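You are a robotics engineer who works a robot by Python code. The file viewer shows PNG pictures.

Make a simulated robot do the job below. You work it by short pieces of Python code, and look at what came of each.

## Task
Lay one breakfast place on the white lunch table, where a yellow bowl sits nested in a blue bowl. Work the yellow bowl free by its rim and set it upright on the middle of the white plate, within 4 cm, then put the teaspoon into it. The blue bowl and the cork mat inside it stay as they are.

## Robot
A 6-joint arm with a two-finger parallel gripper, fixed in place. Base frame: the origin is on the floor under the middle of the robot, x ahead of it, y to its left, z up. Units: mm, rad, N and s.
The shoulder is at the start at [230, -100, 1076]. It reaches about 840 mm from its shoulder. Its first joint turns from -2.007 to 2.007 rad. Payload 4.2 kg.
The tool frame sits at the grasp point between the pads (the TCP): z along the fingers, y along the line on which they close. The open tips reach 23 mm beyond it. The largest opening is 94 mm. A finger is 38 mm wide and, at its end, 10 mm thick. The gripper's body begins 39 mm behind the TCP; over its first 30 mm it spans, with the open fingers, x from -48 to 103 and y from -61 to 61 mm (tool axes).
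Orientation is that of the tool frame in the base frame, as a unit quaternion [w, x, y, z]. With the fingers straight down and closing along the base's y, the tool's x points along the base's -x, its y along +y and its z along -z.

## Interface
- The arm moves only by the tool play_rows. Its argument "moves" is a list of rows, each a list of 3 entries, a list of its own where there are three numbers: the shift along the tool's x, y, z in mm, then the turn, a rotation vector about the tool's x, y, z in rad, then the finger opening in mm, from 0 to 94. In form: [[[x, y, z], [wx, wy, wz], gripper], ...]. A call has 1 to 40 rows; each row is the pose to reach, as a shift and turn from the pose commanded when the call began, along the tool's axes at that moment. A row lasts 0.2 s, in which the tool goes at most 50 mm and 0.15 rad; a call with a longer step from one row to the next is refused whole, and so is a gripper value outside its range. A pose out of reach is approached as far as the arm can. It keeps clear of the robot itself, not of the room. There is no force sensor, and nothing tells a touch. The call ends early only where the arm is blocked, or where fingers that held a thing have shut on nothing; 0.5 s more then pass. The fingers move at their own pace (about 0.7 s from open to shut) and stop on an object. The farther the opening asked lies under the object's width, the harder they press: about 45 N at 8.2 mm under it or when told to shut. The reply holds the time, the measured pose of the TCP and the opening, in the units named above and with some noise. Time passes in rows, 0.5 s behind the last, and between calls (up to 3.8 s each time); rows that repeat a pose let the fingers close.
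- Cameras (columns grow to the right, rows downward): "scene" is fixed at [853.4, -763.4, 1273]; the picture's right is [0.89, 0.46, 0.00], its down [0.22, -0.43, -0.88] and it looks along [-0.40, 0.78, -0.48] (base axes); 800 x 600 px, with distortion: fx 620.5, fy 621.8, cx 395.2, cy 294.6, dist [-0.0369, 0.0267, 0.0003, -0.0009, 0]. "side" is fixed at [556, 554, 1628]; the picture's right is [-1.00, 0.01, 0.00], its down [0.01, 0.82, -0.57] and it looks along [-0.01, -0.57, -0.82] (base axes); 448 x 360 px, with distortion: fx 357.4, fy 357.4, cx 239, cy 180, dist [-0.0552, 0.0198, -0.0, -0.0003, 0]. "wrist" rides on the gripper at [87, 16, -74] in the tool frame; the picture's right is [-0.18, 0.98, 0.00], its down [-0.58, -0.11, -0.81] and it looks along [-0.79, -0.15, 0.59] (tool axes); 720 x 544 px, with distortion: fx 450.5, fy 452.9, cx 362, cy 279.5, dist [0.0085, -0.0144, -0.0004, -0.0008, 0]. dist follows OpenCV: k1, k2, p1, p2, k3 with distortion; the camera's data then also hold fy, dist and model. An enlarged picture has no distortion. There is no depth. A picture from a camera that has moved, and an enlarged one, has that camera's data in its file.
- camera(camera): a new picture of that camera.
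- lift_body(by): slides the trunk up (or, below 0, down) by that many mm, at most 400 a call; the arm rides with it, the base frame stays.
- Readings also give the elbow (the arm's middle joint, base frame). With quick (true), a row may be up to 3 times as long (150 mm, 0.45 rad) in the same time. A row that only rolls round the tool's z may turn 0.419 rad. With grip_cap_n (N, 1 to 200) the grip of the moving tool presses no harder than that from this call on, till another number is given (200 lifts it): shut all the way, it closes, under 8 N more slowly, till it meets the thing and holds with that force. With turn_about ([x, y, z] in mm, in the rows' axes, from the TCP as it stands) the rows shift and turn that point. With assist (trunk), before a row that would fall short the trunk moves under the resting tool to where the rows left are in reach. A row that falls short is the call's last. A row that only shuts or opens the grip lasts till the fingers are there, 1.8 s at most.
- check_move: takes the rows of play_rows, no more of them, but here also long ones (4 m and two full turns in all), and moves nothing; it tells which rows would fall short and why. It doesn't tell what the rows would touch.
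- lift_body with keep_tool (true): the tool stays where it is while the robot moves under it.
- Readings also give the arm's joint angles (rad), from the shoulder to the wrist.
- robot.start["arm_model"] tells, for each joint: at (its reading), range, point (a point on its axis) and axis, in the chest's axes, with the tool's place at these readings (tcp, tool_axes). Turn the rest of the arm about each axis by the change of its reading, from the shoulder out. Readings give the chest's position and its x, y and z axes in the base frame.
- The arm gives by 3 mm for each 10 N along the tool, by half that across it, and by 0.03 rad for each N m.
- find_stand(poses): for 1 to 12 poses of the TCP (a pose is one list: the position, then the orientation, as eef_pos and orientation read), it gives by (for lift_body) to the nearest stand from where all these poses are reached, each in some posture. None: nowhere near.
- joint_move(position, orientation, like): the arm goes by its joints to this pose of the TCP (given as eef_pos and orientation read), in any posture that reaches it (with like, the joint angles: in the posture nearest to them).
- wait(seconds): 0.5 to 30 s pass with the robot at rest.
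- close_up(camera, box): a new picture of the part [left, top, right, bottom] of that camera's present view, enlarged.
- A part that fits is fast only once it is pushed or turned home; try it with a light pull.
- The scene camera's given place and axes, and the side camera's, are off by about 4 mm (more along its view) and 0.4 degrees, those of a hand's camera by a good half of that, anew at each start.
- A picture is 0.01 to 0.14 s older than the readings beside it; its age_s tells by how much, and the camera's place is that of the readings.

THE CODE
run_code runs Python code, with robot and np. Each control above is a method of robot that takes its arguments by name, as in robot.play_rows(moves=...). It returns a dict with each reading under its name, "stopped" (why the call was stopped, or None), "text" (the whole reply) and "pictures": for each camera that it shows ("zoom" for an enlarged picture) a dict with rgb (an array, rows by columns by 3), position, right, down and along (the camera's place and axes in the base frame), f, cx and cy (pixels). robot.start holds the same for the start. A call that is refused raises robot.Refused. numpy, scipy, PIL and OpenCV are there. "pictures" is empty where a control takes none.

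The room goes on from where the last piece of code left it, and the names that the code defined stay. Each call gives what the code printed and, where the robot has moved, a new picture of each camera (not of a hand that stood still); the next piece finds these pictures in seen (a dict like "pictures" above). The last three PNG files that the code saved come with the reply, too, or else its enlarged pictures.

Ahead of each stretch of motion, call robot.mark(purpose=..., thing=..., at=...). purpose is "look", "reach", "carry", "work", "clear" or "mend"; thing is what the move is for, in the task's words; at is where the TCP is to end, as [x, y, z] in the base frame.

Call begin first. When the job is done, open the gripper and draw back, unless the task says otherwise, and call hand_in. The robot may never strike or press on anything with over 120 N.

Request:
begin()

```text
The code runs in /workdir/runs/start0.
time: 0.0
eef_pos: [406.9, 259.5, 1072.1]
orientation: [0.0, 0.0, 1.0, 0.0]
width: 94.2
joint angles: [-1.114, 0.272, 0.0, 1.93, 0.0, 0.939, 1.114]
elbow: [286.7, 16.6, 1404.2]
trunk travel left (down, up): [-671.0, 319.0]
chest position: [229.7, 1.2, 1076.7]
chest axes: [[1.0, -0.0002, 0.0], [0.0002, 1.0, 0.0], [0.0, 0.0, 1.0]]
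at 0 s; pictures: scene, wrist, side
```

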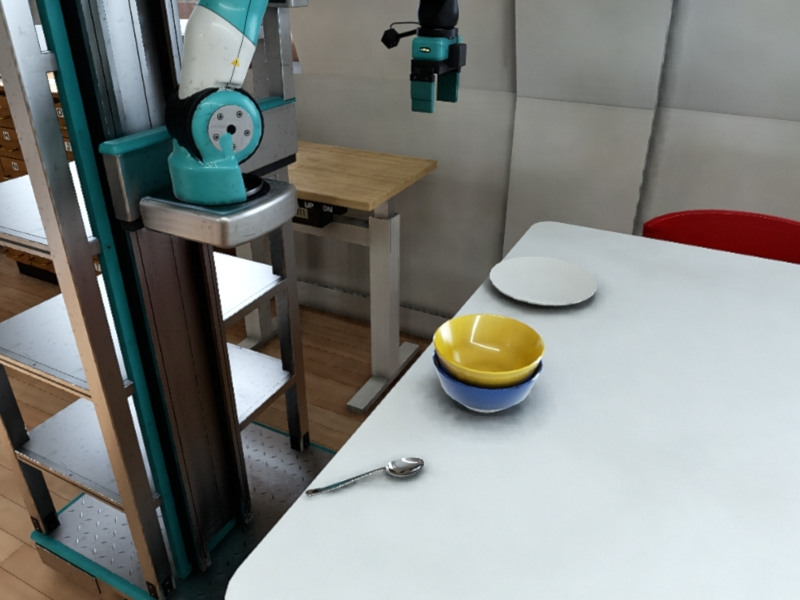

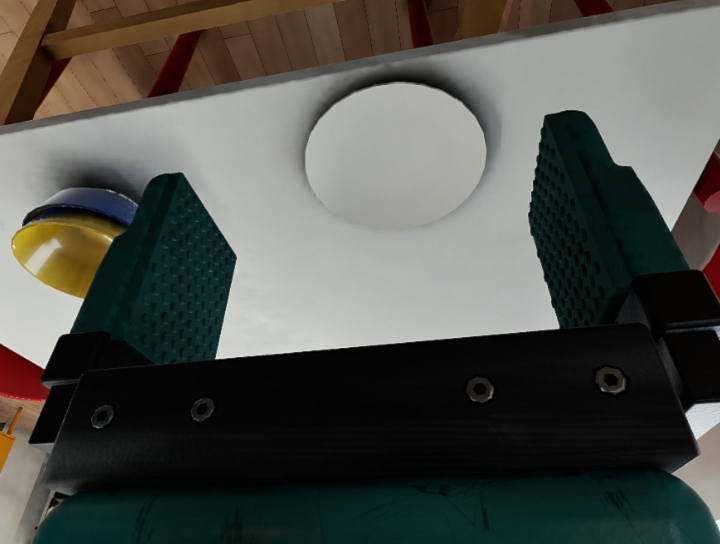

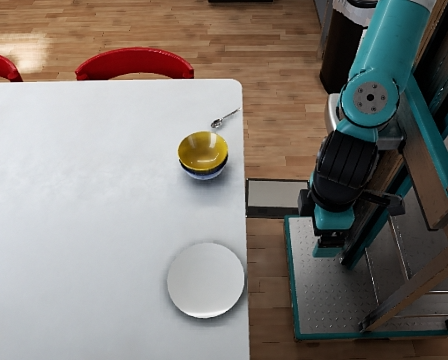

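```python
from PIL import Image
import pickle
s=robot.start
print(s.keys())
print(s['text'])
print(s['arm_model'])
for k,p in s['pictures'].items():
    print(k,{a:b for a,b in p.items() if a!='rgb'})
z1=robot.close_up(camera='scene',box=[410,295,570,425])['pictures']['zoom']
z2=robot.close_up(camera='side',box=[165,115,245,190])['pictures']['zoom']
z3=robot.close_up(camera='scene',box=[290,420,440,530])['pictures']['zoom']
for z in (z1,z2,z3): print({a:b for a,b in z.items() if a!='rgb'}, z['rgb'].shape)
```

```text
dict_keys(['stopped', 'text', 'time', 'eef_pos', 'orientation', 'width', 'joint angles', 'elbow', 'trunk travel left (down, up)', 'chest position', 'chest axes', 'pictures', 'arm_model'])
time: 0.0
eef_pos: [406.9, 259.5, 1072.1]
orientation: [0.0, 0.0, 1.0, 0.0]
width: 94.2
joint angles: [-1.114, 0.272, 0.0, 1.93, 0.0, 0.939, 1.114]
elbow: [286.7, 16.6, 1404.2]
trunk travel left (down, up): [-671.0, 319.0]
chest position: [229.7, 1.2, 1076.7]
chest axes: [[1.0, -0.0002, 0.0], [0.0002, 1.0, 0.0], [0.0, 0.0, 1.0]]
{'at': [-1.11369, 0.27245, 0.0, 1.93033, 0.0, 0.93881, 1.11387], 'range': [[-1.95477, 1.95477], [-0.31416, 2.70526], [0.0, 0.0], [0.03491, 2.56563], [-1.46608, 1.46608], [-2.00713, 2.00713], [-3.00197, 3.00197]], 'point': [[0.0, -100.0, -99.9], [0.0, -100.0, 0.1], [12.4, -74.7, 101.1], [57.0, 16.0, 327.1], [149.9, 204.9, 218.3], [177.0, 260.0, 173.3], [177.0, 260.0, 103.3]], 'axis': [[0.0, 0.0, -1.0], [-0.8973, 0.4413, 0.0], [0.0, 0.0, 0.0], [-0.8973, 0.4413, 0.0], [-0.2607, -0.5301, -0.8069], [-0.8974, 0.4413, 0.0], [0.0, 0.0, -1.0]], 'slides': [False, False, False, False, False, False, False], 'tcp': [177.0, 260.0, -3.7], 'tool_axes': [[-1.0, 0.0001, 0.0], [0.0001, 1.0, 0.0], [0.0, 0.0, -1.0]]}
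scene {'position': array([ 853.4, -763.4, 1273. ]), 'right': array([0.8893, 0.4573, 0.    ]), 'down': array([ 0.2205, -0.4288, -0.8761]), 'along': array([-0.4006,  0.7791, -0.4822]), 'f': 620.5, 'cx': 395.2, 'cy': 294.6, 'fy': 621.8, 'dist': array([-0.0369,  0.0267,  0.0003, -0.0009,  0.    ]), 'model': 'radial', 'age_s': 0.029}
wrist {'position': array([ 319.3,  276. , 1145.8]), 'right': array([ 1.828e-01,  9.832e-01, -4.000e-04]), 'down': array([ 0.5807, -0.1077,  0.8069]), 'along': array([ 0.7933, -0.1478, -0.5907]), 'f': 450.5, 'cx': 362.0, 'cy': 279.5, 'fy': 452.9, 'dist': array([ 0.0085, -0.0144, -0.0004, -0.0008,  0.    ]), 'model': 'radial', 'age_s': 0.046}
side {'position': array([ 556.,  554., 1628.]), 'right': array([-0.9999,  0.014 ,  0.    ]), 'down': array([ 0.0115,  0.8215, -0.5701]), 'along': array([-0.008 , -0.5701, -0.8215]), 'f': 357.4, 'cx': 239.0, 'cy': 180.0, 'fy': 357.4, 'dist': array([-0.0552,  0.0198, -0.    , -0.0003,  0.    ]), 'model': 'radial', 'age_s': 0.024}
{'position': array([ 853.4, -763.4, 1273. ]), 'right': array([0.8893, 0.4573, 0.    ]), 'down': array([ 0.2205, -0.4288, -0.8761]), 'along': array([-0.4006,  0.7791, -0.4822]), 'f': 2866.0, 'cx': -39.9, 'cy': -2.0, 'age_s': 0.029} (602, 800, 3)
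{'position': array([ 556.,  554., 1628.]), 'right': array([-0.9999,  0.014 ,  0.    ]), 'down': array([ 0.0115,  0.8215, -0.5701]), 'along': array([-0.008 , -0.5701, -0.8215]), 'f': 1702.7, 'cx': 386.5, 'cy': 310.6, 'age_s': 0.024} (358, 448, 3)
{'position': array([ 853.4, -763.4, 1273. ]), 'right': array([0.8893, 0.4573, 0.    ]), 'down': array([ 0.2205, -0.4288, -0.8761]), 'along': array([-0.4006,  0.7791, -0.4822]), 'f': 3293.5, 'cx': 560.7, 'cy': -658.3, 'age_s': 0.029} (602, 800, 3)
at 0 s; pictures: 002_zoom.png, 003_zoom.png, 004_zoom.png
```

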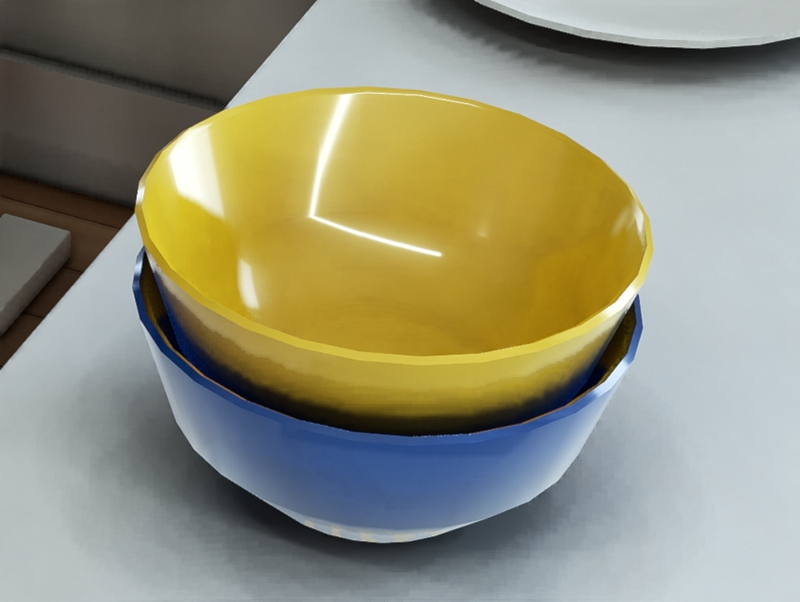

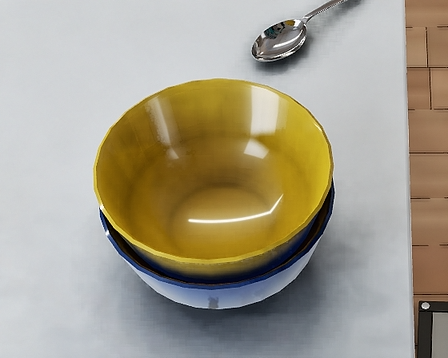

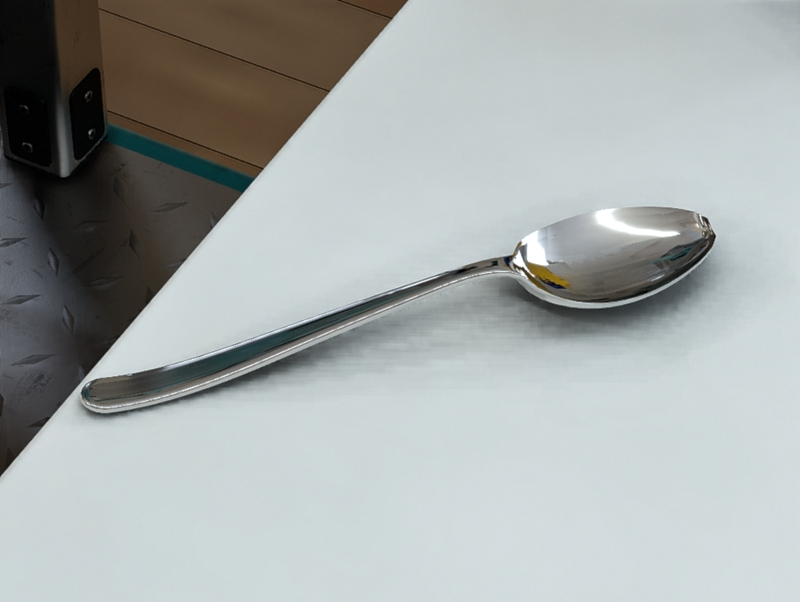

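```python
z4=robot.close_up(camera='scene',box=[475,235,615,330])['pictures']['zoom']
z5=robot.close_up(camera='side',box=[155,230,260,330])['pictures']['zoom']
z6=robot.close_up(camera='side',box=[195,95,255,145])['pictures']['zoom']
for z in (z4,z5,z6): print({a:b for a,b in z.items() if a!='rgb'}, z['rgb'].shape)
import cv2
def ray(p,uv):
    uv=np.array(uv,float).reshape(-1,2)
    K=np.array([[p['f'],0,p['cx']],[0,p.get('fy',p['f']),p['cy']],[0,0,1]])
    d=np.array(p['dist'],float) if 'dist' in p else np.zeros(5)
    n=cv2.undistortPoints(uv.reshape(-1,1,2),K,d).reshape(-1,2)
    r=n[:,:1]*p['right']+n[:,1:]*p['down']+p['along']
    return r/np.linalg.norm(r,axis=1,keepdims=True)
def proj(p,X):
    X=np.array(X,float).reshape(-1,3)-p['position']
    c=np.stack([X@p['right'],X@p['down'],X@p['along']],1)
    K=np.array([[p['f'],0,p['cx']],[0,p.get('fy',p['f']),p['cy']],[0,0,1]])
    d=np.array(p['dist'],float) if 'dist' in p else np.zeros(5)
    return cv2.projectPoints(c,np.zeros(3),np.zeros(3),K,d)[0].reshape(-1,2)
def onz(p,uv,z):
    r=ray(p,uv); t=(z-p['position'][2])/r[:,2]
    return p['position']+r*t[:,None]
def tri(obs):
    A=np.zeros((3,3));b=np.zeros(3)
    for p,uv in obs:
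        r=ray(p,uv)[0];M=np.eye(3)-np.outer(r,r);A+=M;b+=M@p['position']
    X=np.linalg.solve(A,b)
    return X,[float(np.linalg.norm(np.cross(X-p['position'],ray(p,uv)[0]))) for p,uv in obs]
```

```text
{'position': array([ 853.4, -763.4, 1273. ]), 'right': array([0.8893, 0.4573, 0.    ]), 'down': array([ 0.2205, -0.4288, -0.8761]), 'along': array([-0.4006,  0.7791, -0.4822]), 'f': 3517.0, 'cx': -453.0, 'cy': 369.7, 'age_s': 0.029} (602, 800, 3)
{'position': array([ 556.,  554., 1628.]), 'right': array([-0.9999,  0.014 ,  0.    ]), 'down': array([ 0.0115,  0.8215, -0.5701]), 'along': array([-0.008 , -0.5701, -0.8215]), 'f': 1259.7, 'cx': 336.2, 'cy': -176.7, 'age_s': 0.024} (358, 448, 3)
{'position': array([ 556.,  554., 1628.]), 'right': array([-0.9999,  0.014 ,  0.    ]), 'down': array([ 0.0115,  0.8215, -0.5701]), 'along': array([-0.008 , -0.5701, -0.8215]), 'f': 2548.2, 'cx': 324.2, 'cy': 608.1, 'age_s': 0.024} (358, 448, 3)
at 0 s; pictures: 005_zoom.png, 006_zoom.png, 007_zoom.png
```

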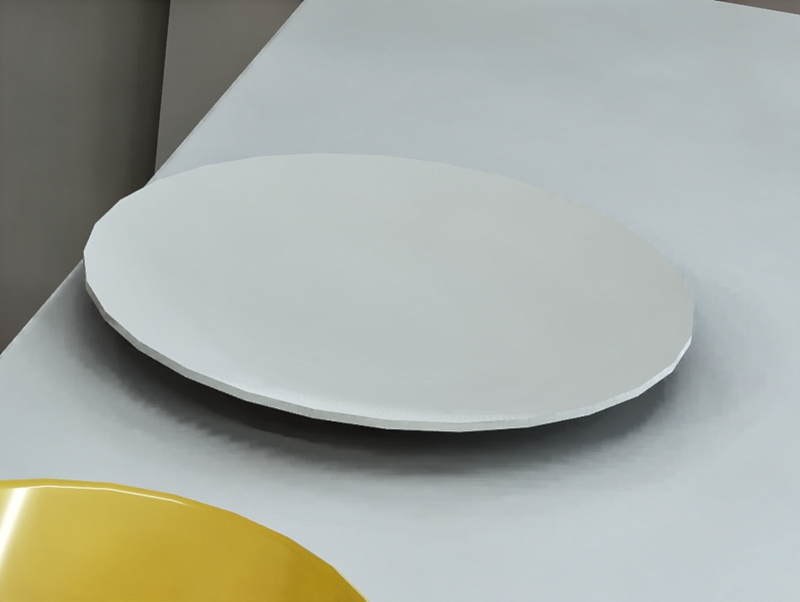

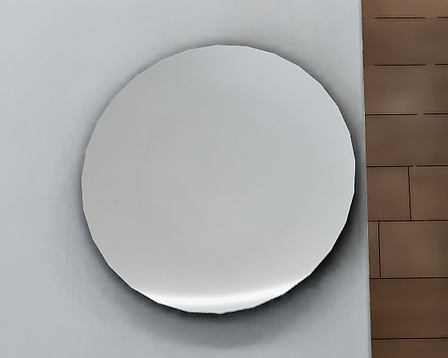

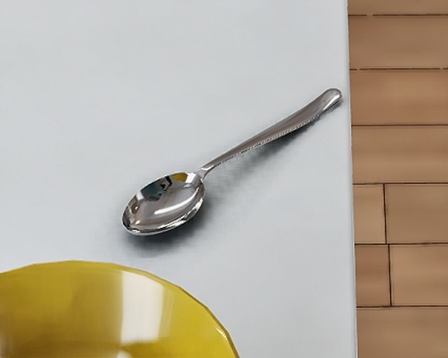

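```python
from scipy.optimize import least_squares
def fitcirc(obs,x0):
    def res(x):
        out=[]
        for p,uv in obs:
            P=onz(p,uv,x[2]); out+=list(np.linalg.norm(P[:,:2]-x[:2],axis=1)-x[3])
        return np.array(out)
    r=least_squares(res,x0); return r.x.round(1),r.fun.round(1)
y1=[(136,205),(150,160),(190,127),(250,100),(325,88),(400,88),(480,102),(560,133),(620,175),(648,220),(652,255),(632,296),(585,331),(500,358),(420,364),(330,356),(250,332),(180,291),(145,250)]
y2=[(94,170),(103,140),(130,107),(170,86),(220,78),(270,87),(310,113),(330,145),(333,175),(322,210),(290,241),(250,258),(210,264),(165,258),(125,233),(100,200)]
print('yellow',fitcirc([(z1,y1),(z2,y2)],[640,-100,850,80]))
b1=[(133,285),(140,320),(160,350),(200,385),(250,412),(330,437),(410,445),(490,440),(560,416),(610,385),(635,355),(643,325)]
b2=[(100,215),(110,243),(135,266),(180,283),(215,287),(260,281),(300,258),(325,227),(334,195)]
print('blue',fitcirc([(z1,b1),(z2,b2)],[640,-100,830,80]))
p1=[(84,255),(95,224),(145,186),(210,163),(320,153),(430,161),(540,188),(640,238),(685,280),(694,320),(672,366),(600,402),(530,418),(460,423),(390,419),(310,407),(240,390),(140,344),(100,303)]
p2=[(82,180),(93,137),(115,97),(160,60),(217,45),(280,57),(325,90),(350,135),(355,180),(340,238),(310,275),(255,307),(220,313),(160,303),(110,266),(88,228)]
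w=s['pictures']['wrist']
p3=[(305,158),(316,124),(350,94),(398,82),(440,89),(472,114),(486,150),(478,186),(440,218),(385,230),(335,216),(312,189)]
print('plate',fitcirc([(z4,p1),(z5,p2)],[640,250,770,100]))
print('plate3',fitcirc([(z4,p1),(z5,p2),(w,p3)],[640,250,770,100]))
print('handle end',tri([(z3,(84,398)),(z6,(339,92))]))
print('neck',tri([(z3,(508,263)),(z6,(202,172))]))
print('tip',tri([(z3,(712,226)),(z6,(127,227))]))
```

```text
yellow (array([ 651.2, -106.2,  830.7,   71.9]), array([-0.8, -0.2, -1. , -0.6, -1.1, -0.7, -0.7, -0.5,  0.4,  0.4,  0.6,
        0.2, -0.5, -1.1, -1.4, -0.6, -0.4, -0.1, -0.1,  0.5,  0.6,  1.4,
        1.2,  0.8,  0.4, -0.2,  0.2,  0.5,  1.8,  1.6,  0.7,  0.6,  0.6,
       -1.7, -0.8]))
blue (array([ 651.6, -106.4,  806.1,   72.3]), array([-0.8, -0.1, -0.1,  0.1,  0.1,  0.4,  0. ,  0.4, -0.8, -0.3,  0.2,
        0.1,  0.1,  1. , -0. , -1.4, -0.7,  1. ,  0.5,  0.2,  0.1]))
plate (array([634.4, 247.5, 756.7,  95.3]), array([-0.3, -0.2, -1. , -0.7, -2.3, -2.3, -2.2, -1.4,  0.6,  0.1,  0.5,
       -1.1, -1.2, -1.4, -2.3, -2.3, -1. ,  0.3, -0.6,  1.1,  0. ,  1.4,
        2.4,  1.8,  0.9,  1. ,  1.1,  0.8,  1.9,  1.3,  1.2,  0.8,  0.7,
        0.8,  1.5]))
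plate3 (array([637.3, 247.7, 758. ,  95.9]), array([ 2. ,  1.6, -0.4, -1.2, -4.3, -5.6, -6.3, -5.8, -3.6, -3.4, -2. ,
       -2.3, -1.5, -0.9, -1. , -0.4,  1.3,  3.1,  2.1, -2.6, -3.7, -1.9,
       -0. ,  0.7,  1.3,  2.5,  3.2,  3.1,  3.9,  2.7,  1.6,  0.5, -0.8,
       -1.9, -1.9, -4.5, -6.2, -6.1, -4.4, -1.5,  0.5,  5. , 10.8, 11.2,
       10.5,  7.3, -0.5]))
handle end (array([ 536.17913746, -365.93084435,  745.77726987]), [0.37711421675388873, 0.3771142167539238])
neck (array([ 602.29868722, -301.25343913,  757.30985342]), [0.6643689603193638, 0.6643689603194283])
tip (array([ 636.31876601, -268.88675617,  755.04400915]), [0.10005086355070074, 0.1000508635506379])
at 0 s; pictures: none, as the robot has not moved
```

```python
z7=robot.close_up(camera='wrist',box=[280,30,520,250])['pictures']['zoom']
z8=robot.close_up(camera='wrist',box=[0,150,200,310])['pictures']['zoom']
z9=robot.close_up(camera='scene',box=[370,0,500,125])['pictures']['zoom']
for zt in (735,740,745):
    print(zt)
    print(onz(z3,[(0,477),(200,246),(408,0)],zt).round(1))
    print(onz(z6,[(347,0),(356,357)],zt).round(1))
    print(onz(z4,[(0,355),(303,0)],zt).round(1))
    print(onz(z5,[(361,0),(371,357)],zt).round(1))
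```

```text
735
[[ 526.8 -383.7  735. ]
 [ 527.8 -308.4  735. ]
 [ 527.8 -213.2  735. ]]
[[ 530.3 -444.   735. ]
 [ 530.8 -205.5  735. ]]
[[530.8 180.7 735. ]
 [532.6 508.8 735. ]]
[[530.2 103.7 735. ]
 [530.2 367.8 735. ]]
740
[[ 529.9 -387.2  740. ]
 [ 530.8 -312.6  740. ]
 [ 530.9 -218.3  740. ]]
[[ 530.5 -438.4  740. ]
 [ 530.9 -201.2  740. ]]
[[533.8 172.  740. ]
 [535.6 497.  740. ]]
[[530.3 106.2 740. ]
 [530.3 368.8 740. ]]
745
[[ 532.9 -390.8  745. ]
 [ 533.8 -316.8  745. ]
 [ 533.9 -223.5  745. ]]
[[ 530.6 -432.8  745. ]
 [ 531.1 -197.   745. ]]
[[536.8 163.2 745. ]
 [538.6 485.1 745. ]]
[[530.5 108.7 745. ]
 [530.5 369.9 745. ]]
at 0 s; pictures: 008_zoom.png, 009_zoom.png, 010_zoom.png
```

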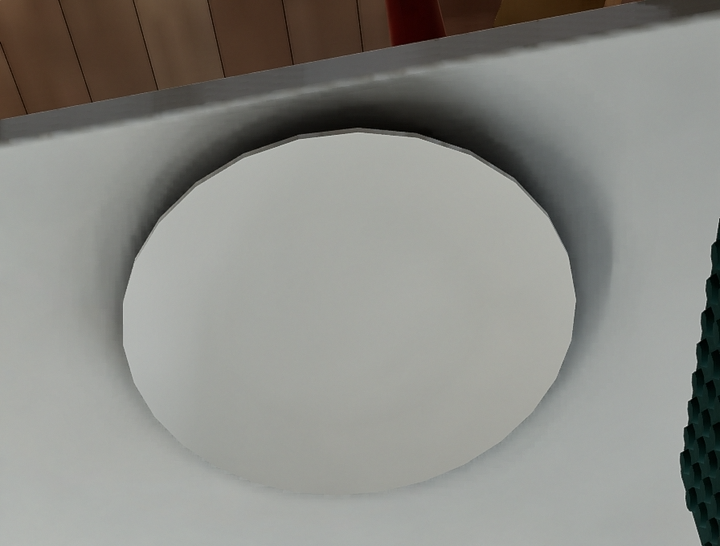

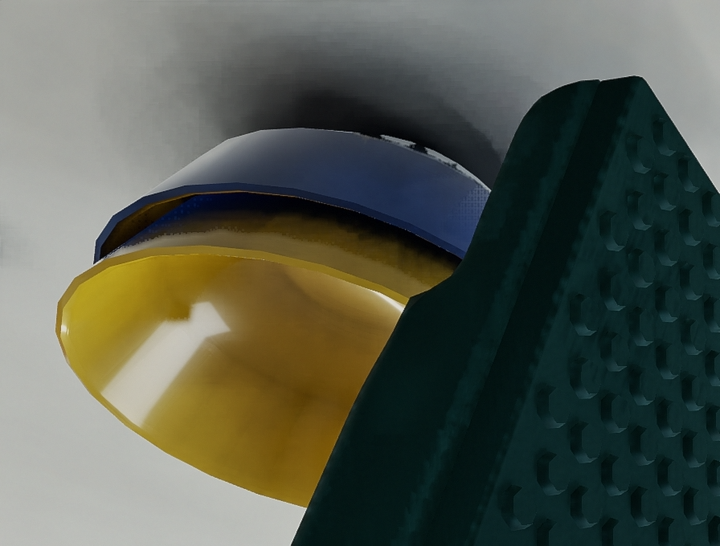

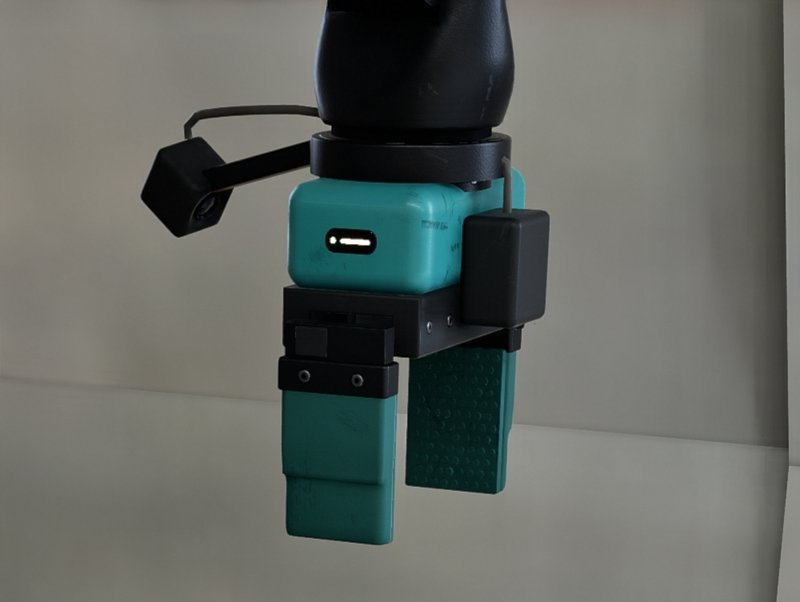

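```python
y3=[(57,305),(75,279),(108,257),(150,249),(203,245),(265,250),(330,268),(405,296),(57,335),(66,362),(90,396),(130,430),(190,466),(250,491),(300,505)]
print('yellow 3',fitcirc([(z1,y1),(z2,y2),(z8,y3)],[640,-100,850,80]))
p3=[(123,303),(135,260),(160,222),(196,186),(243,158),(300,139),(358,132),(416,137),(470,155),(514,181),(548,215),(568,254),(576,300),(570,345),(549,388),(514,429),(470,461),(133,385),(123,344),(158,423)]
print('plate3',fitcirc([(z4,p1),(z5,p2),(z7,p3)],[640,250,770,100]))
for zt in (735,740,745): print(onz(z7,[(0,146),(360,80),(719,15)],zt).round(1))
# profile from silhouettes
cb=fitcirc([(z1,b1)],[651.6,-106.4,806,72])
def fixz(obs,z):
    def res(x):
        return np.concatenate([np.linalg.norm(onz(p,uv,z)[:,:2]-x[:2],axis=1)-x[2] for p,uv in obs])
    r=least_squares(res,[650,-100,70]);return r.x
print(fixz([(z1,b1)],806.1),fixz([(z1,y1)],830.7))
c=fixz([(z1,b1)],806.1)
zl=robot.close_up(camera='scene',box=[420,325,500,420])['pictures']['zoom']
zr=robot.close_up(camera='scene',box=[475,325,555,420])['pictures']['zoom']
```

```text
yellow 3 (array([ 653.4, -106.8,  832.4,   71.2]), array([ 1.7,  1.8,  0.4,  0.1, -1.2, -1.6, -2.1, -2.3, -1.5, -1.2, -0.7,
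       -0.6, -0.6, -0.3,  0.1,  1.4,  2.1,  2.6,  2.6, -1.3, -1.7, -1.1,
       -1. , -0.5,  0.4,  1.2,  2.7,  3.6,  5.4,  5.1,  3.9,  3.2,  2.2,
       -1.4, -1.8, -4.5, -5.1, -4.3, -4.7, -3.4, -1.7, -1.6,  0.5, -4.1,
       -2.8, -0.9,  0.6,  2.9,  4.5,  5.1]))
plate3 (array([637.8, 249. , 757.6,  95.5]), array([ 3.3,  2.8,  0.6, -0.5, -4. , -5.6, -6.6, -6.2, -3.9, -3.7, -2.1,
       -2.1, -1. , -0.2, -0.2,  0.7,  2.5,  4.4,  3.5, -2.7, -3.2, -0.9,
        1.5,  2.6,  3.3,  4.2,  4.5,  4. ,  4.1,  2.5,  0.8, -0.5, -1.9,
       -2.8, -2.5, -2.8, -3.9, -5.4, -5.7, -6. , -5.8, -5.1, -3.9, -2.7,
       -0.9,  1.3,  2.9,  4.7,  6.7,  7.8,  9.2, 10.6,  1.7, -1.2,  3.7]))
[[543.  128.6 735. ]
 [542.4 270.5 735. ]
 [542.1 399.  735. ]]
[[540.2 130.4 740. ]
 [539.6 270.6 740. ]
 [539.4 397.5 740. ]]
[[537.5 132.2 745. ]
 [536.9 270.6 745. ]
 [536.7 396.  745. ]]
[ 651.81988766 -106.83437572   71.97791631] [ 651.45935848 -106.08455152   71.5007181 ]
at 0 s; pictures: 011_zoom.png, 012_zoom.png
```

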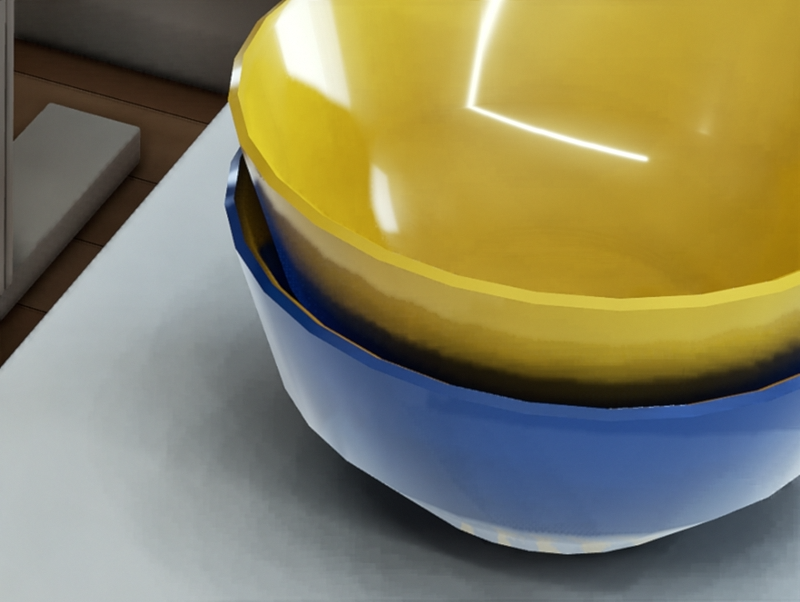

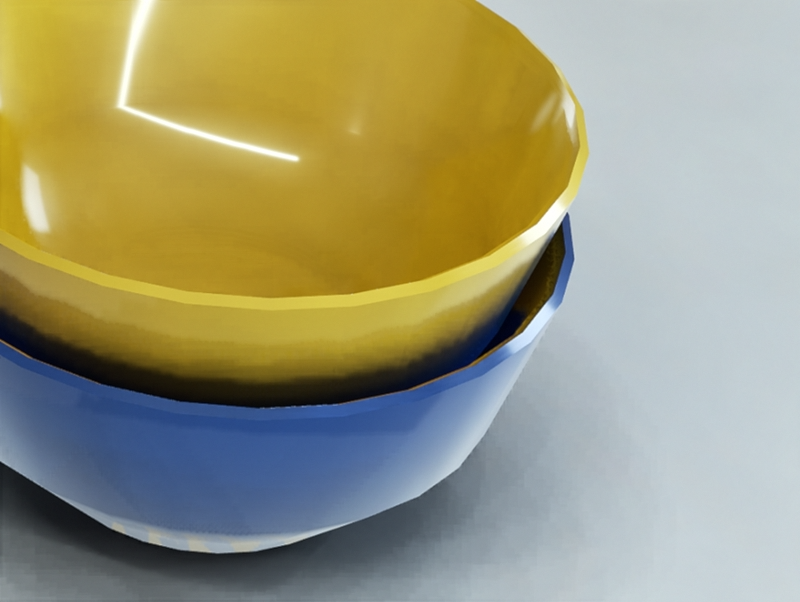

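```python
sl=[(240,262),(260,322),(283,386),(310,428),(346,461),(400,493),(470,537),(520,550),(570,554)]
sr=[(555,312),(520,373),(490,422),(462,466),(420,496),(355,521),(290,544),(230,553)]
for z in range(806,730,-3):
    rl=np.linalg.norm(onz(zl,sl,z)[:,:2]-c[:2],axis=1).min()
    rr=np.linalg.norm(onz(zr,sr,z)[:,:2]-c[:2],axis=1).min()
    print(z,round(rl,1),round(rr,1))
from scipy.spatial.transform import Rotation as Rot
def q2R(q): return Rot.from_quat([q[1],q[2],q[3],q[0]]).as_matrix()
P0=np.array(s['eef_pos']);R0=q2R(s['orientation'])
for pt in [(19,-57,23),(-19,-57,23),(-19,-47,23),(19,47,23),(-19,47,23),(-19,57,23),(19,-47,23),(19,57,23)]:
    X=P0+R0@np.array(pt)
    print(pt,proj(z9,X).round(1),proj(w,X).round(1))
za=robot.close_up(camera='wrist',box=[100,150,260,290])['pictures']['zoom']
zb=robot.close_up(camera='wrist',box=[490,95,650,235])['pictures']['zoom']
for pt in [(19,-47,23),(-19,-47,23),(19,-57,23)]: print(pt,proj(za,P0+R0@np.array(pt)))
for pt in [(19,47,23),(-19,47,23),(19,57,23)]: print(pt,proj(zb,P0+R0@np.array(pt)))
```

```text
806 72.5 72.3
803 71.1 71.4
800 70.0 70.6
797 69.1 70.2
794 68.5 69.2
791 68.1 67.8
788 66.7 66.7
785 65.5 65.8
782 64.6 65.1
779 63.9 64.1
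776 63.5 62.7
773 62.2 61.7
770 60.9 60.8
767 58.7 58.9
764 55.6 55.9
761 52.5 52.9
758 49.5 50.1
755 46.7 47.4
752 43.9 44.9
749 41.4 41.8
746 38.9 38.6
743 35.3 35.3
740 31.6 31.7
737 28.0 28.2
734 24.5 24.7
731 20.9 21.2
(19, -57, 23) [[286.8 505. ]] [[141.7 167.2]]
(-19, -57, 23) [[384.4 515.6]] [[206.  255.1]]
(-19, -47, 23) [[396.  510.2]] [[233.9 251.6]]
(19, 47, 23) [[405.3 453.4]] [[541.2 103.8]]
(-19, 47, 23) [[497.4 462.5]] [[524.6 215.4]]
(-19, 57, 23) [[507.4 457.8]] [[559.1 211. ]]
(19, -47, 23) [[299.  499.7]] [[175.8 161.8]]
(19, 57, 23) [[415.8 448.8]] [[585.6  96.7]]
(19, -47, 23) [[343.41535552  46.29307617]]
(-19, -47, 23) [[570.46354011 396.48196958]]
(19, -57, 23) [[210.02303223  67.41269006]]
(19, 47, 23) [[246.14312824  34.85958242]]
(-19, 47, 23) [[181.18316752 469.64389679]]
(19, 57, 23) [[420.60067251   7.23823296]]
at 0 s; pictures: 013_zoom.png, 014_zoom.png
```

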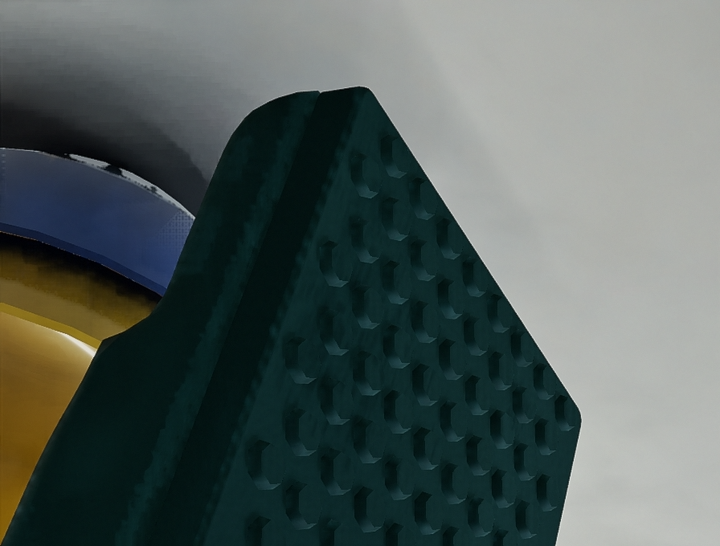

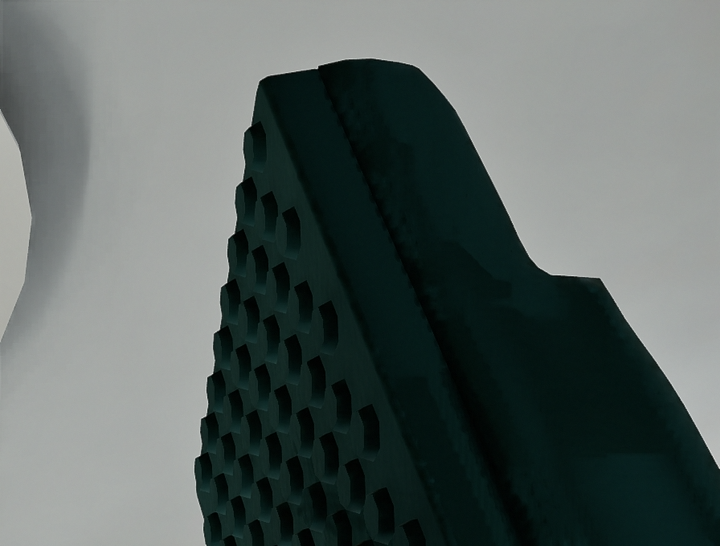

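```python
zc=robot.close_up(camera='side',box=[295,205,370,265])['pictures']['zoom']
def show(p,pts=None,name='o.png',scale=1,gamma=1.0,lines=None):
    im=((p['rgb']/255.)**gamma*255).astype(np.uint8)
    im=cv2.resize(im,None,fx=scale,fy=scale,interpolation=cv2.INTER_CUBIC).copy()
    if pts is not None:
        for u in proj(p,pts): cv2.circle(im,tuple(int(round(v)) for v in (u+.5)*scale-.5),2,(255,0,0),-1)
    for L in (lines or []):
        u=((proj(p,L)+.5)*scale-.5).round().astype(np.int32); cv2.polylines(im,[u],False,(255,0,255),1)
    Image.fromarray(im).save(name)
tips=np.array([(19,-57,23),(-19,-57,23),(-19,-47,23),(19,47,23),(-19,47,23),(-19,57,23),(19,-47,23),(19,57,23)])
X=P0+tips@R0.T
print(proj(zc,X).round(1))
show(zc,X,'a.png',2,0.6)
zd=robot.close_up(camera='scene',box=[395,60,475,120])['pictures']['zoom']
show(zd,X,'b.png',1,0.7)
print(proj(zd,X).round(1))
```

```text
[[176.  -24.6]
 [ 58.4 -23.2]
 [ 62.2   3.5]
 [229.5 277.2]
 [100.6 278.9]
 [105.1 311.1]
 [180.7   2.1]
 [235.1 309.4]]
[[165.8 449.9]
 [369.4 472.1]
 [393.7 460.7]
 [413.2 342.2]
 [605.4 361.2]
 [626.3 351.4]
 [191.2 438.9]
 [435.1 332.6]]
at 0 s; pictures: a.png, b.png
```

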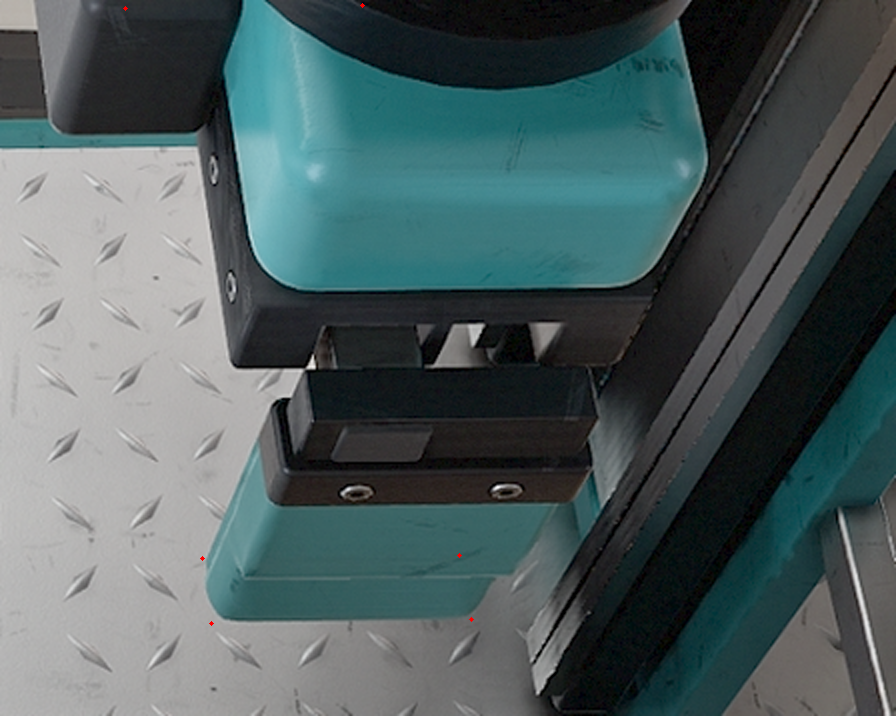

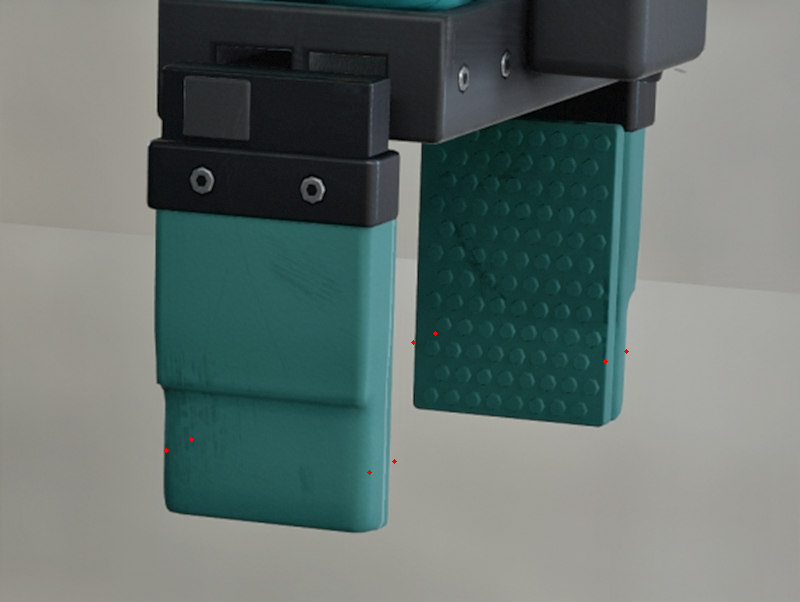

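```python
def adj(p,d):
    q=dict(p); B=np.stack([p['right'],p['down'],p['along']],1)
    B2=B@Rot.from_rotvec(d[3:]*1e-3).as_matrix()
    q['position']=p['position']+B@d[:3]; q['right'],q['down'],q['along']=B2.T
    return q
circ={'y':[('scene',z1,y1),('side',z2,y2),('wrist',z8,[(57,305),(75,279),(108,257),(150,249),(203,245),(265,250),(330,268),(405,296),(57,335),(66,362),(90,396),(130,430),(190,466),(250,491),(300,505)])],
      'b':[('scene',z1,b1),('side',z2,b2),('wrist',z8,[(97,240),(111,217),(143,198),(185,185),(240,183),(305,190),(370,206),(430,233)])],
      'p':[('scene',z4,p1),('side',z5,p2),('wrist',z7,p3)]}
edge=[('scene',z3,[(0,477),(200,246),(408,0)]),('scene',z4,[(0,355),(303,0)]),('side',z6,[(347,0),(356,357)]),('side',z5,[(361,0),(371,357)]),('wrist',z7,[(0,144),(360,78),(719,13)])]
T=lambda v:P0+R0@np.array(v,float)
known=[('scene',zd,T((19,47.3,23)),(413,408),0.7),('scene',zd,T((-19,47.3,23)),(603,427),0.7),('scene',zd,T((-19,-47.3,23)),(390,525),0.8),('scene',zd,T((19,-57,23)),(164,513),0.8),
       ('side',zc,T((0,56.5,22.5)),(172,309.5),0.8),
       ('wrist',za,T((18.5,-47.3,22.5)),(368,85),0.8),('wrist',za,T((-18.5,-47.3,22.5)),(582,415),0.8),('wrist',zb,T((18.5,47.3,22.5)),(260,77),0.8)]
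free={'end':[('scene',z3,(84,398)),('side',z6,(339,92))],'neck':[('scene',z3,(508,263)),('side',z6,(202,172))],'tip':[('scene',z3,(712,226)),('side',z6,(127,227))]}
def bundle(verbose=True):
    names=list(circ); fn=list(free)
    def un(x):
        D={'scene':x[0:6],'side':x[6:12],'wrist':x[12:18]}
        C={n:x[18+4*i:22+4*i] for i,n in enumerate(names)}
        k=18+4*len(names); E=x[k:k+3]
        F={n:x[k+3+3*i:k+6+3*i] for i,n in enumerate(fn)}
        return D,C,E,F
    def res(x):
        D,C,E,F=un(x); o=[]
        o+=list(D['scene']/np.array([4,4,6,6,6,6]))+list(D['side']/np.array([4,4,6,6,6,6]))+list(D['wrist']/np.array([2,2,3,3.5,3.5,3.5]))
        for n in names:
            for cam,p,uv in circ[n]:
                P=onz(adj(p,D[cam]),uv,C[n][2]); o+=list((np.linalg.norm(P[:,:2]-C[n][:2],axis=1)-C[n][3])/0.9)
        for cam,p,uv in edge:
            P=onz(adj(p,D[cam]),uv,E[2]); o+=list((P[:,0]-E[0]-E[1]*1e-3*P[:,1])/1.0)
        for cam,p,X,uv,sg in known:
            q=adj(p,D[cam]); o+=list(np.cross(X-q['position'],ray(q,uv)[0])/sg)
        for n in fn:
            for cam,p,uv in free[n]:
                q=adj(p,D[cam]); o+=list(np.cross(F[n]-q['position'],ray(q,uv)[0])/1.0)
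        return np.array(o)
    init={'y':[651,-106,831,72],'b':[651,-106,806,72],'p':[635,247,757,95]}
    x0=np.concatenate([np.zeros(18)]+[init.get(n,[635,247,820,72]) for n in names]+[[531,0,740]]+[[600,-300,750] for n in fn])
    r=least_squares(res,x0,diff_step=None,jac='3-point')
    sd=np.sqrt(np.diag(np.linalg.inv(r.jac.T@r.jac)))
    if verbose:
        print('rms',np.sqrt(np.mean(r.fun**2)),'max',np.abs(r.fun).max())
        for a,b in zip(un(r.x.round(1)),un(sd.round(1))): print(a,'\n   sd',b)
    return un(r.x)
np.set_printoptions(suppress=True)
D,C,E,F=bundle()
```

```text
rms 0.5194509373145852 max 2.137143186474412
{'scene': array([ 1.6, -0.3,  2.7, 10. , -0.4, -2.5]), 'side': array([-1.6, -0.2,  2.6, -0.8,  1.8, -1.9]), 'wrist': array([-0.8, -0.8, -2.5,  3.5, -1.9, -0.3])} 
   sd {'scene': array([2.4, 2.1, 4.6, 1.5, 2.1, 1.9]), 'side': array([2.2, 2.1, 2.6, 2.4, 2.6, 2.5]), 'wrist': array([0.6, 0.6, 0.8, 1.9, 2.2, 1.8])}
{'y': array([649.8, -99.8, 837.2,  71.8]), 'b': array([ 650. , -100.2,  811.4,   71.5]), 'p': array([632.6, 251.1, 768.1,  95. ])} 
   sd {'y': array([1.4, 1.7, 1. , 0.3]), 'b': array([1.4, 1.7, 1.2, 0.4]), 'p': array([1.1, 0.9, 1.2, 0.4])}
[530.6  -1.  748.3] 
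   sd [1.1 2.4 1.4]
{'end': array([ 535.7, -359.2,  750.7]), 'neck': array([ 601.3, -294.5,  762.5]), 'tip': array([ 635.1, -262.1,  760.4])} 
   sd {'end': array([1.8, 2.8, 1.9]), 'neck': array([1.8, 2.6, 1.8]), 'tip': array([1.8, 2.5, 1.7])}
at 0 s; pictures: none, as the robot has not moved
```

```python
from scipy.spatial.transform import Slerp
from scipy.special import comb
state={'r':s}
def cur():
    r=state['r']; return np.array(r['eef_pos'],float),q2R(r['orientation'])
def R2q(R):
    q=Rot.from_matrix(R).as_quat(); return [q[3],q[0],q[1],q[2]]
RD=np.diag([-1.,1,-1])
Rx=lambda a:Rot.from_euler('x',a,degrees=True).as_matrix()
Ry=lambda a:Rot.from_euler('y',a,degrees=True).as_matrix()
Rz=lambda a:Rot.from_euler('z',a,degrees=True).as_matrix()
def bez(ctrl,n=400):
    ctrl=np.array(ctrl,float);m=len(ctrl)-1;t=np.linspace(0,1,n)[:,None]
    return sum(comb(m,i)*t**i*(1-t)**(m-i)*ctrl[i] for i in range(m+1))
def sm(u): u=np.clip(u,0,1); return u*u*(3-2*u)
def path(curve,Ra,Rb,ga,gb,vmax=40,ramp=(3,4),rot=(0,1),grip=(0,1),nmin=1):
    curve=np.array(curve,float)
    L=np.concatenate([[0],np.cumsum(np.linalg.norm(np.diff(curve,axis=0),axis=1))])
    sl=Slerp([0,1],Rot.from_matrix([Ra,Rb])); ang=Rot.from_matrix(Ra.T@Rb).magnitude()
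    for n in range(nmin,80):
        i=np.arange(n)+.5
        v=np.minimum(1,np.minimum(i/ramp[0],(n-i)/ramp[1])); u=np.cumsum(v)/v.sum()
        ur=sm((u-rot[0])/(rot[1]-rot[0]))
        if (v/v.sum()*L[-1]).max()<=vmax and np.diff(np.r_[0,ur]).max()*ang<=0.13: break
    out=[]
    for a,b in zip(u,ur):
        P=np.array([np.interp(a*L[-1],L,curve[:,k]) for k in range(3)])
        out.append((P,sl(min(b,1)).as_matrix(),ga+(gb-ga)*float(sm((a-grip[0])/(grip[1]-grip[0])))))
    return out
def rows(ps,ref=None):
    P,R=ref or cur()
    return [[(R.T@(p-P)).round(2).tolist(),Rot.from_matrix(R.T@r).as_rotvec().round(4).tolist(),round(float(g),1)] for p,r,g in ps]
def play(ps,ref=None,**k):
    r=robot.play_rows(moves=rows(ps,ref),**k); state['r']=r; state['cmd']=(ps[-1][0],ps[-1][1]); print(r['text']); print('stopped',r['stopped'],'aim',ps[-1][0].round(1)); return r
Rg=Rx(17)@RD
print(Rg[:,2])
rim=np.array([C['y'][0],C['y'][1]-70.3,C['y'][2]])
G=rim-2*Rg[:,2]
pre=G-42*Rg[:,2]
P,R=cur()
ps=path(bez([P,P+(pre-P)*np.array([.5,.55,.1]),pre-130*Rg[:,2],pre]),R,Rg,94,34,vmax=45,rot=(0.1,0.85),grip=(0.2,0.8))
print(len(ps),G,pre)
print(robot.check_move(moves=rows(ps))['text'])
Pl=np.array([C['p'][0],C['p'][1]-70.3,822])
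Rs=Rz(44.5)@RD
chk=[(pre,Rg,34),(G,Rg,34),(G+[0,0,80],Rg,34),(Pl+[0,0,80],Rg,34),(Pl,Rg,34),(Pl+[0,0,80],Rg,34),(np.array([565,-331,850.]),Rs,30),(np.array([565,-331,771.]),Rs,30),(np.array([565,-331,900.]),Rs,30),(np.array([600,220,860.]),Rs,30)]
print(robot.check_move(moves=rows(chk))['text'])
```

```text
[ 0.          0.2923717  -0.95630476]
17 [ 649.75921042 -170.6568475   839.1408407 ] [ 649.75921042 -182.9364591   879.30564045]
every row is in reach
every row is in reach
at 0 s; pictures: scene, wrist, side
```

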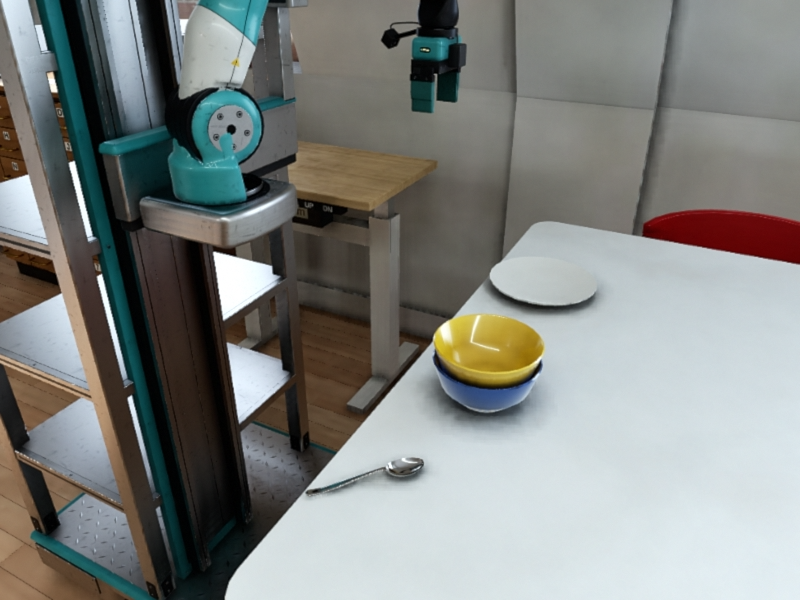

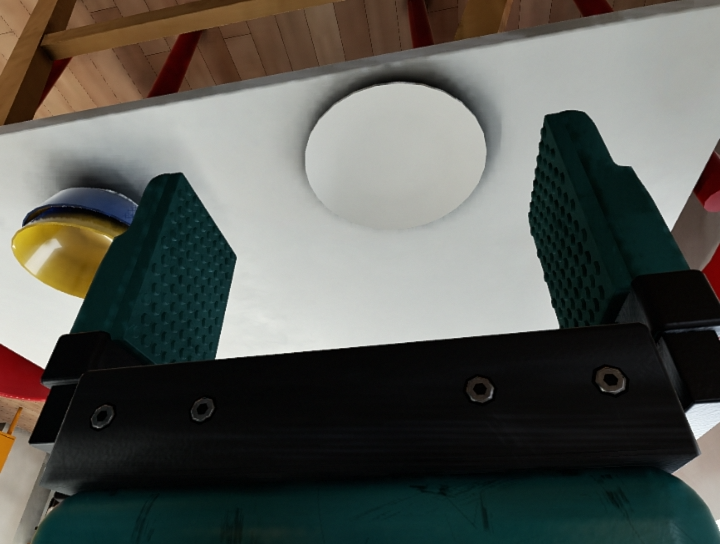

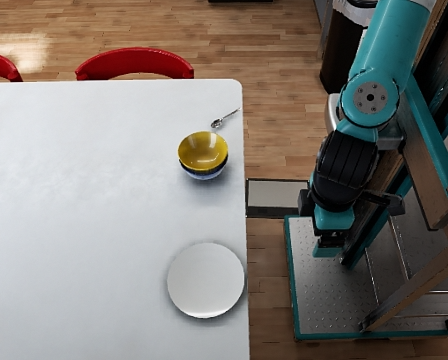

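```python
ps=path(bez([P,P+(pre-P)*np.array([.5,.45,.1]),pre-130*Rg[:,2],pre]),R,Rg,94,30,vmax=45,rot=(0.1,0.85),grip=(0.2,0.8))
robot.mark(purpose='reach',thing='yellow bowl',at=G.round(1).tolist())
r=play(ps)
e1=robot.close_up(camera='scene',box=[430,290,590,410])['pictures']['zoom']
e2=robot.close_up(camera='side',box=[165,105,245,185])['pictures']['zoom']
```

```text
time: 3.8
eef_pos: [649.7, -181.6, 879.6]
orientation: [0.0, -0.002, 0.989, 0.147]
width: 30.4
joint angles: [0.365, 0.761, 0.0, 1.906, -0.326, 0.559, -0.206]
elbow: [478.7, -192.0, 1305.3]
joints allow a turn about the tool's z of: [3.142, -2.793]
trunk travel left (down, up): [-671.0, 319.0]
chest position: [229.8, 1.1, 1076.7]
chest axes: [[1.0, -0.0001, -0.0001], [0.0001, 1.0, 0.0001], [0.0001, -0.0001, 1.0]]
stopped None aim [ 649.8 -182.9  879.3]
at 4 s; pictures: scene, wrist, side, 021_zoom.png, 022_zoom.png
```

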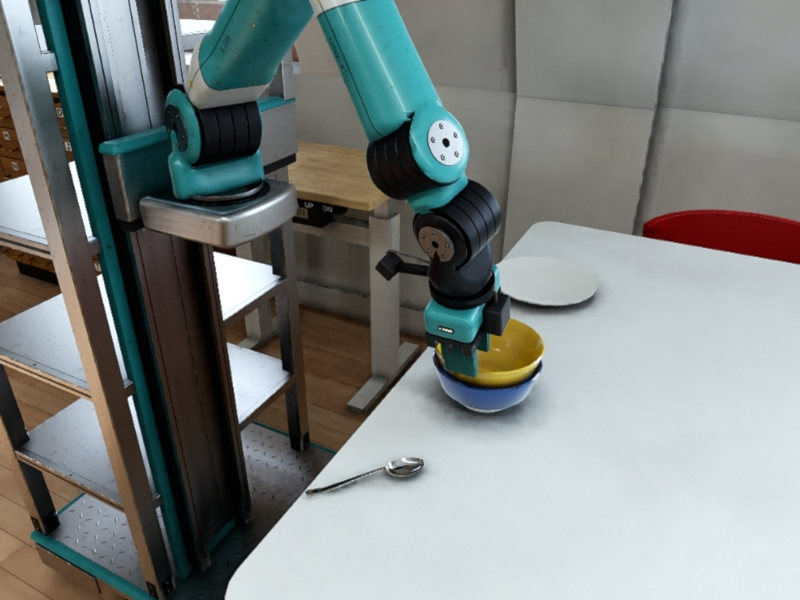

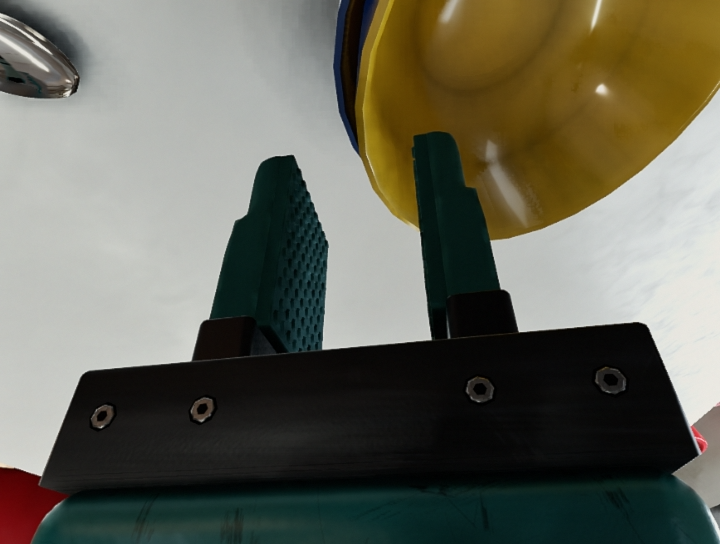

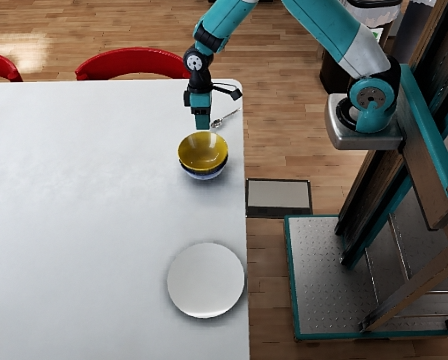

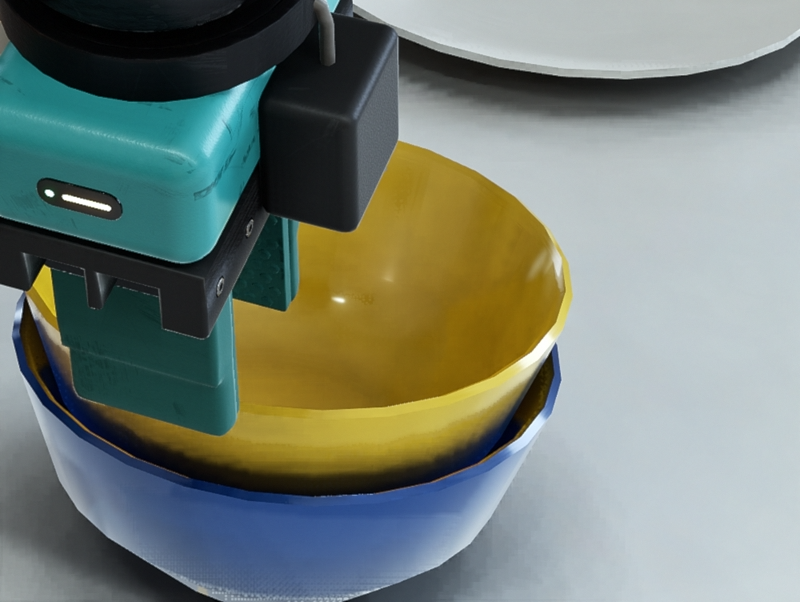

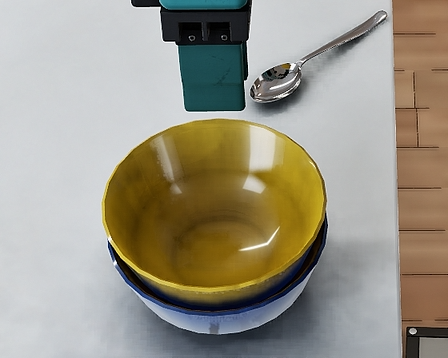

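```python
rr=robot.camera(camera='wrist'); w1=rr['pictures']['wrist']; print(rr['text']); print(w1['position'])
P1,R1=cur()
def ring(c,n=100,r=None,z=None):
    t=np.linspace(0,2*np.pi,n); r=r or c[3]; return np.stack([c[0]+r*np.cos(t),c[1]+r*np.sin(t),np.full(n,z or c[2])],1)
def ftips(P,R,g):
    h=g/2;return [P+np.array([(19,sg*h,23),(-19,sg*h,23),(-19,sg*(h+10),23),(19,sg*(h+10),23),(19,sg*h,23)])@R.T for sg in (1,-1)]
L=[ring(C['y']),ring(C['b'])]+ftips(P1,R1,30.4)
show(adj(w1,D['wrist']),F['tip'],'a.png',2,0.7,L)
show(adj(e1,D['scene']),None,'b.png',1,0.7,L)
show(adj(e2,D['side']),None,'c.png',2,0.7,L)
```

```text
taken
[ 561.5 -188.7  954.4]
at 4 s; pictures: a.png, b.png, c.png
```

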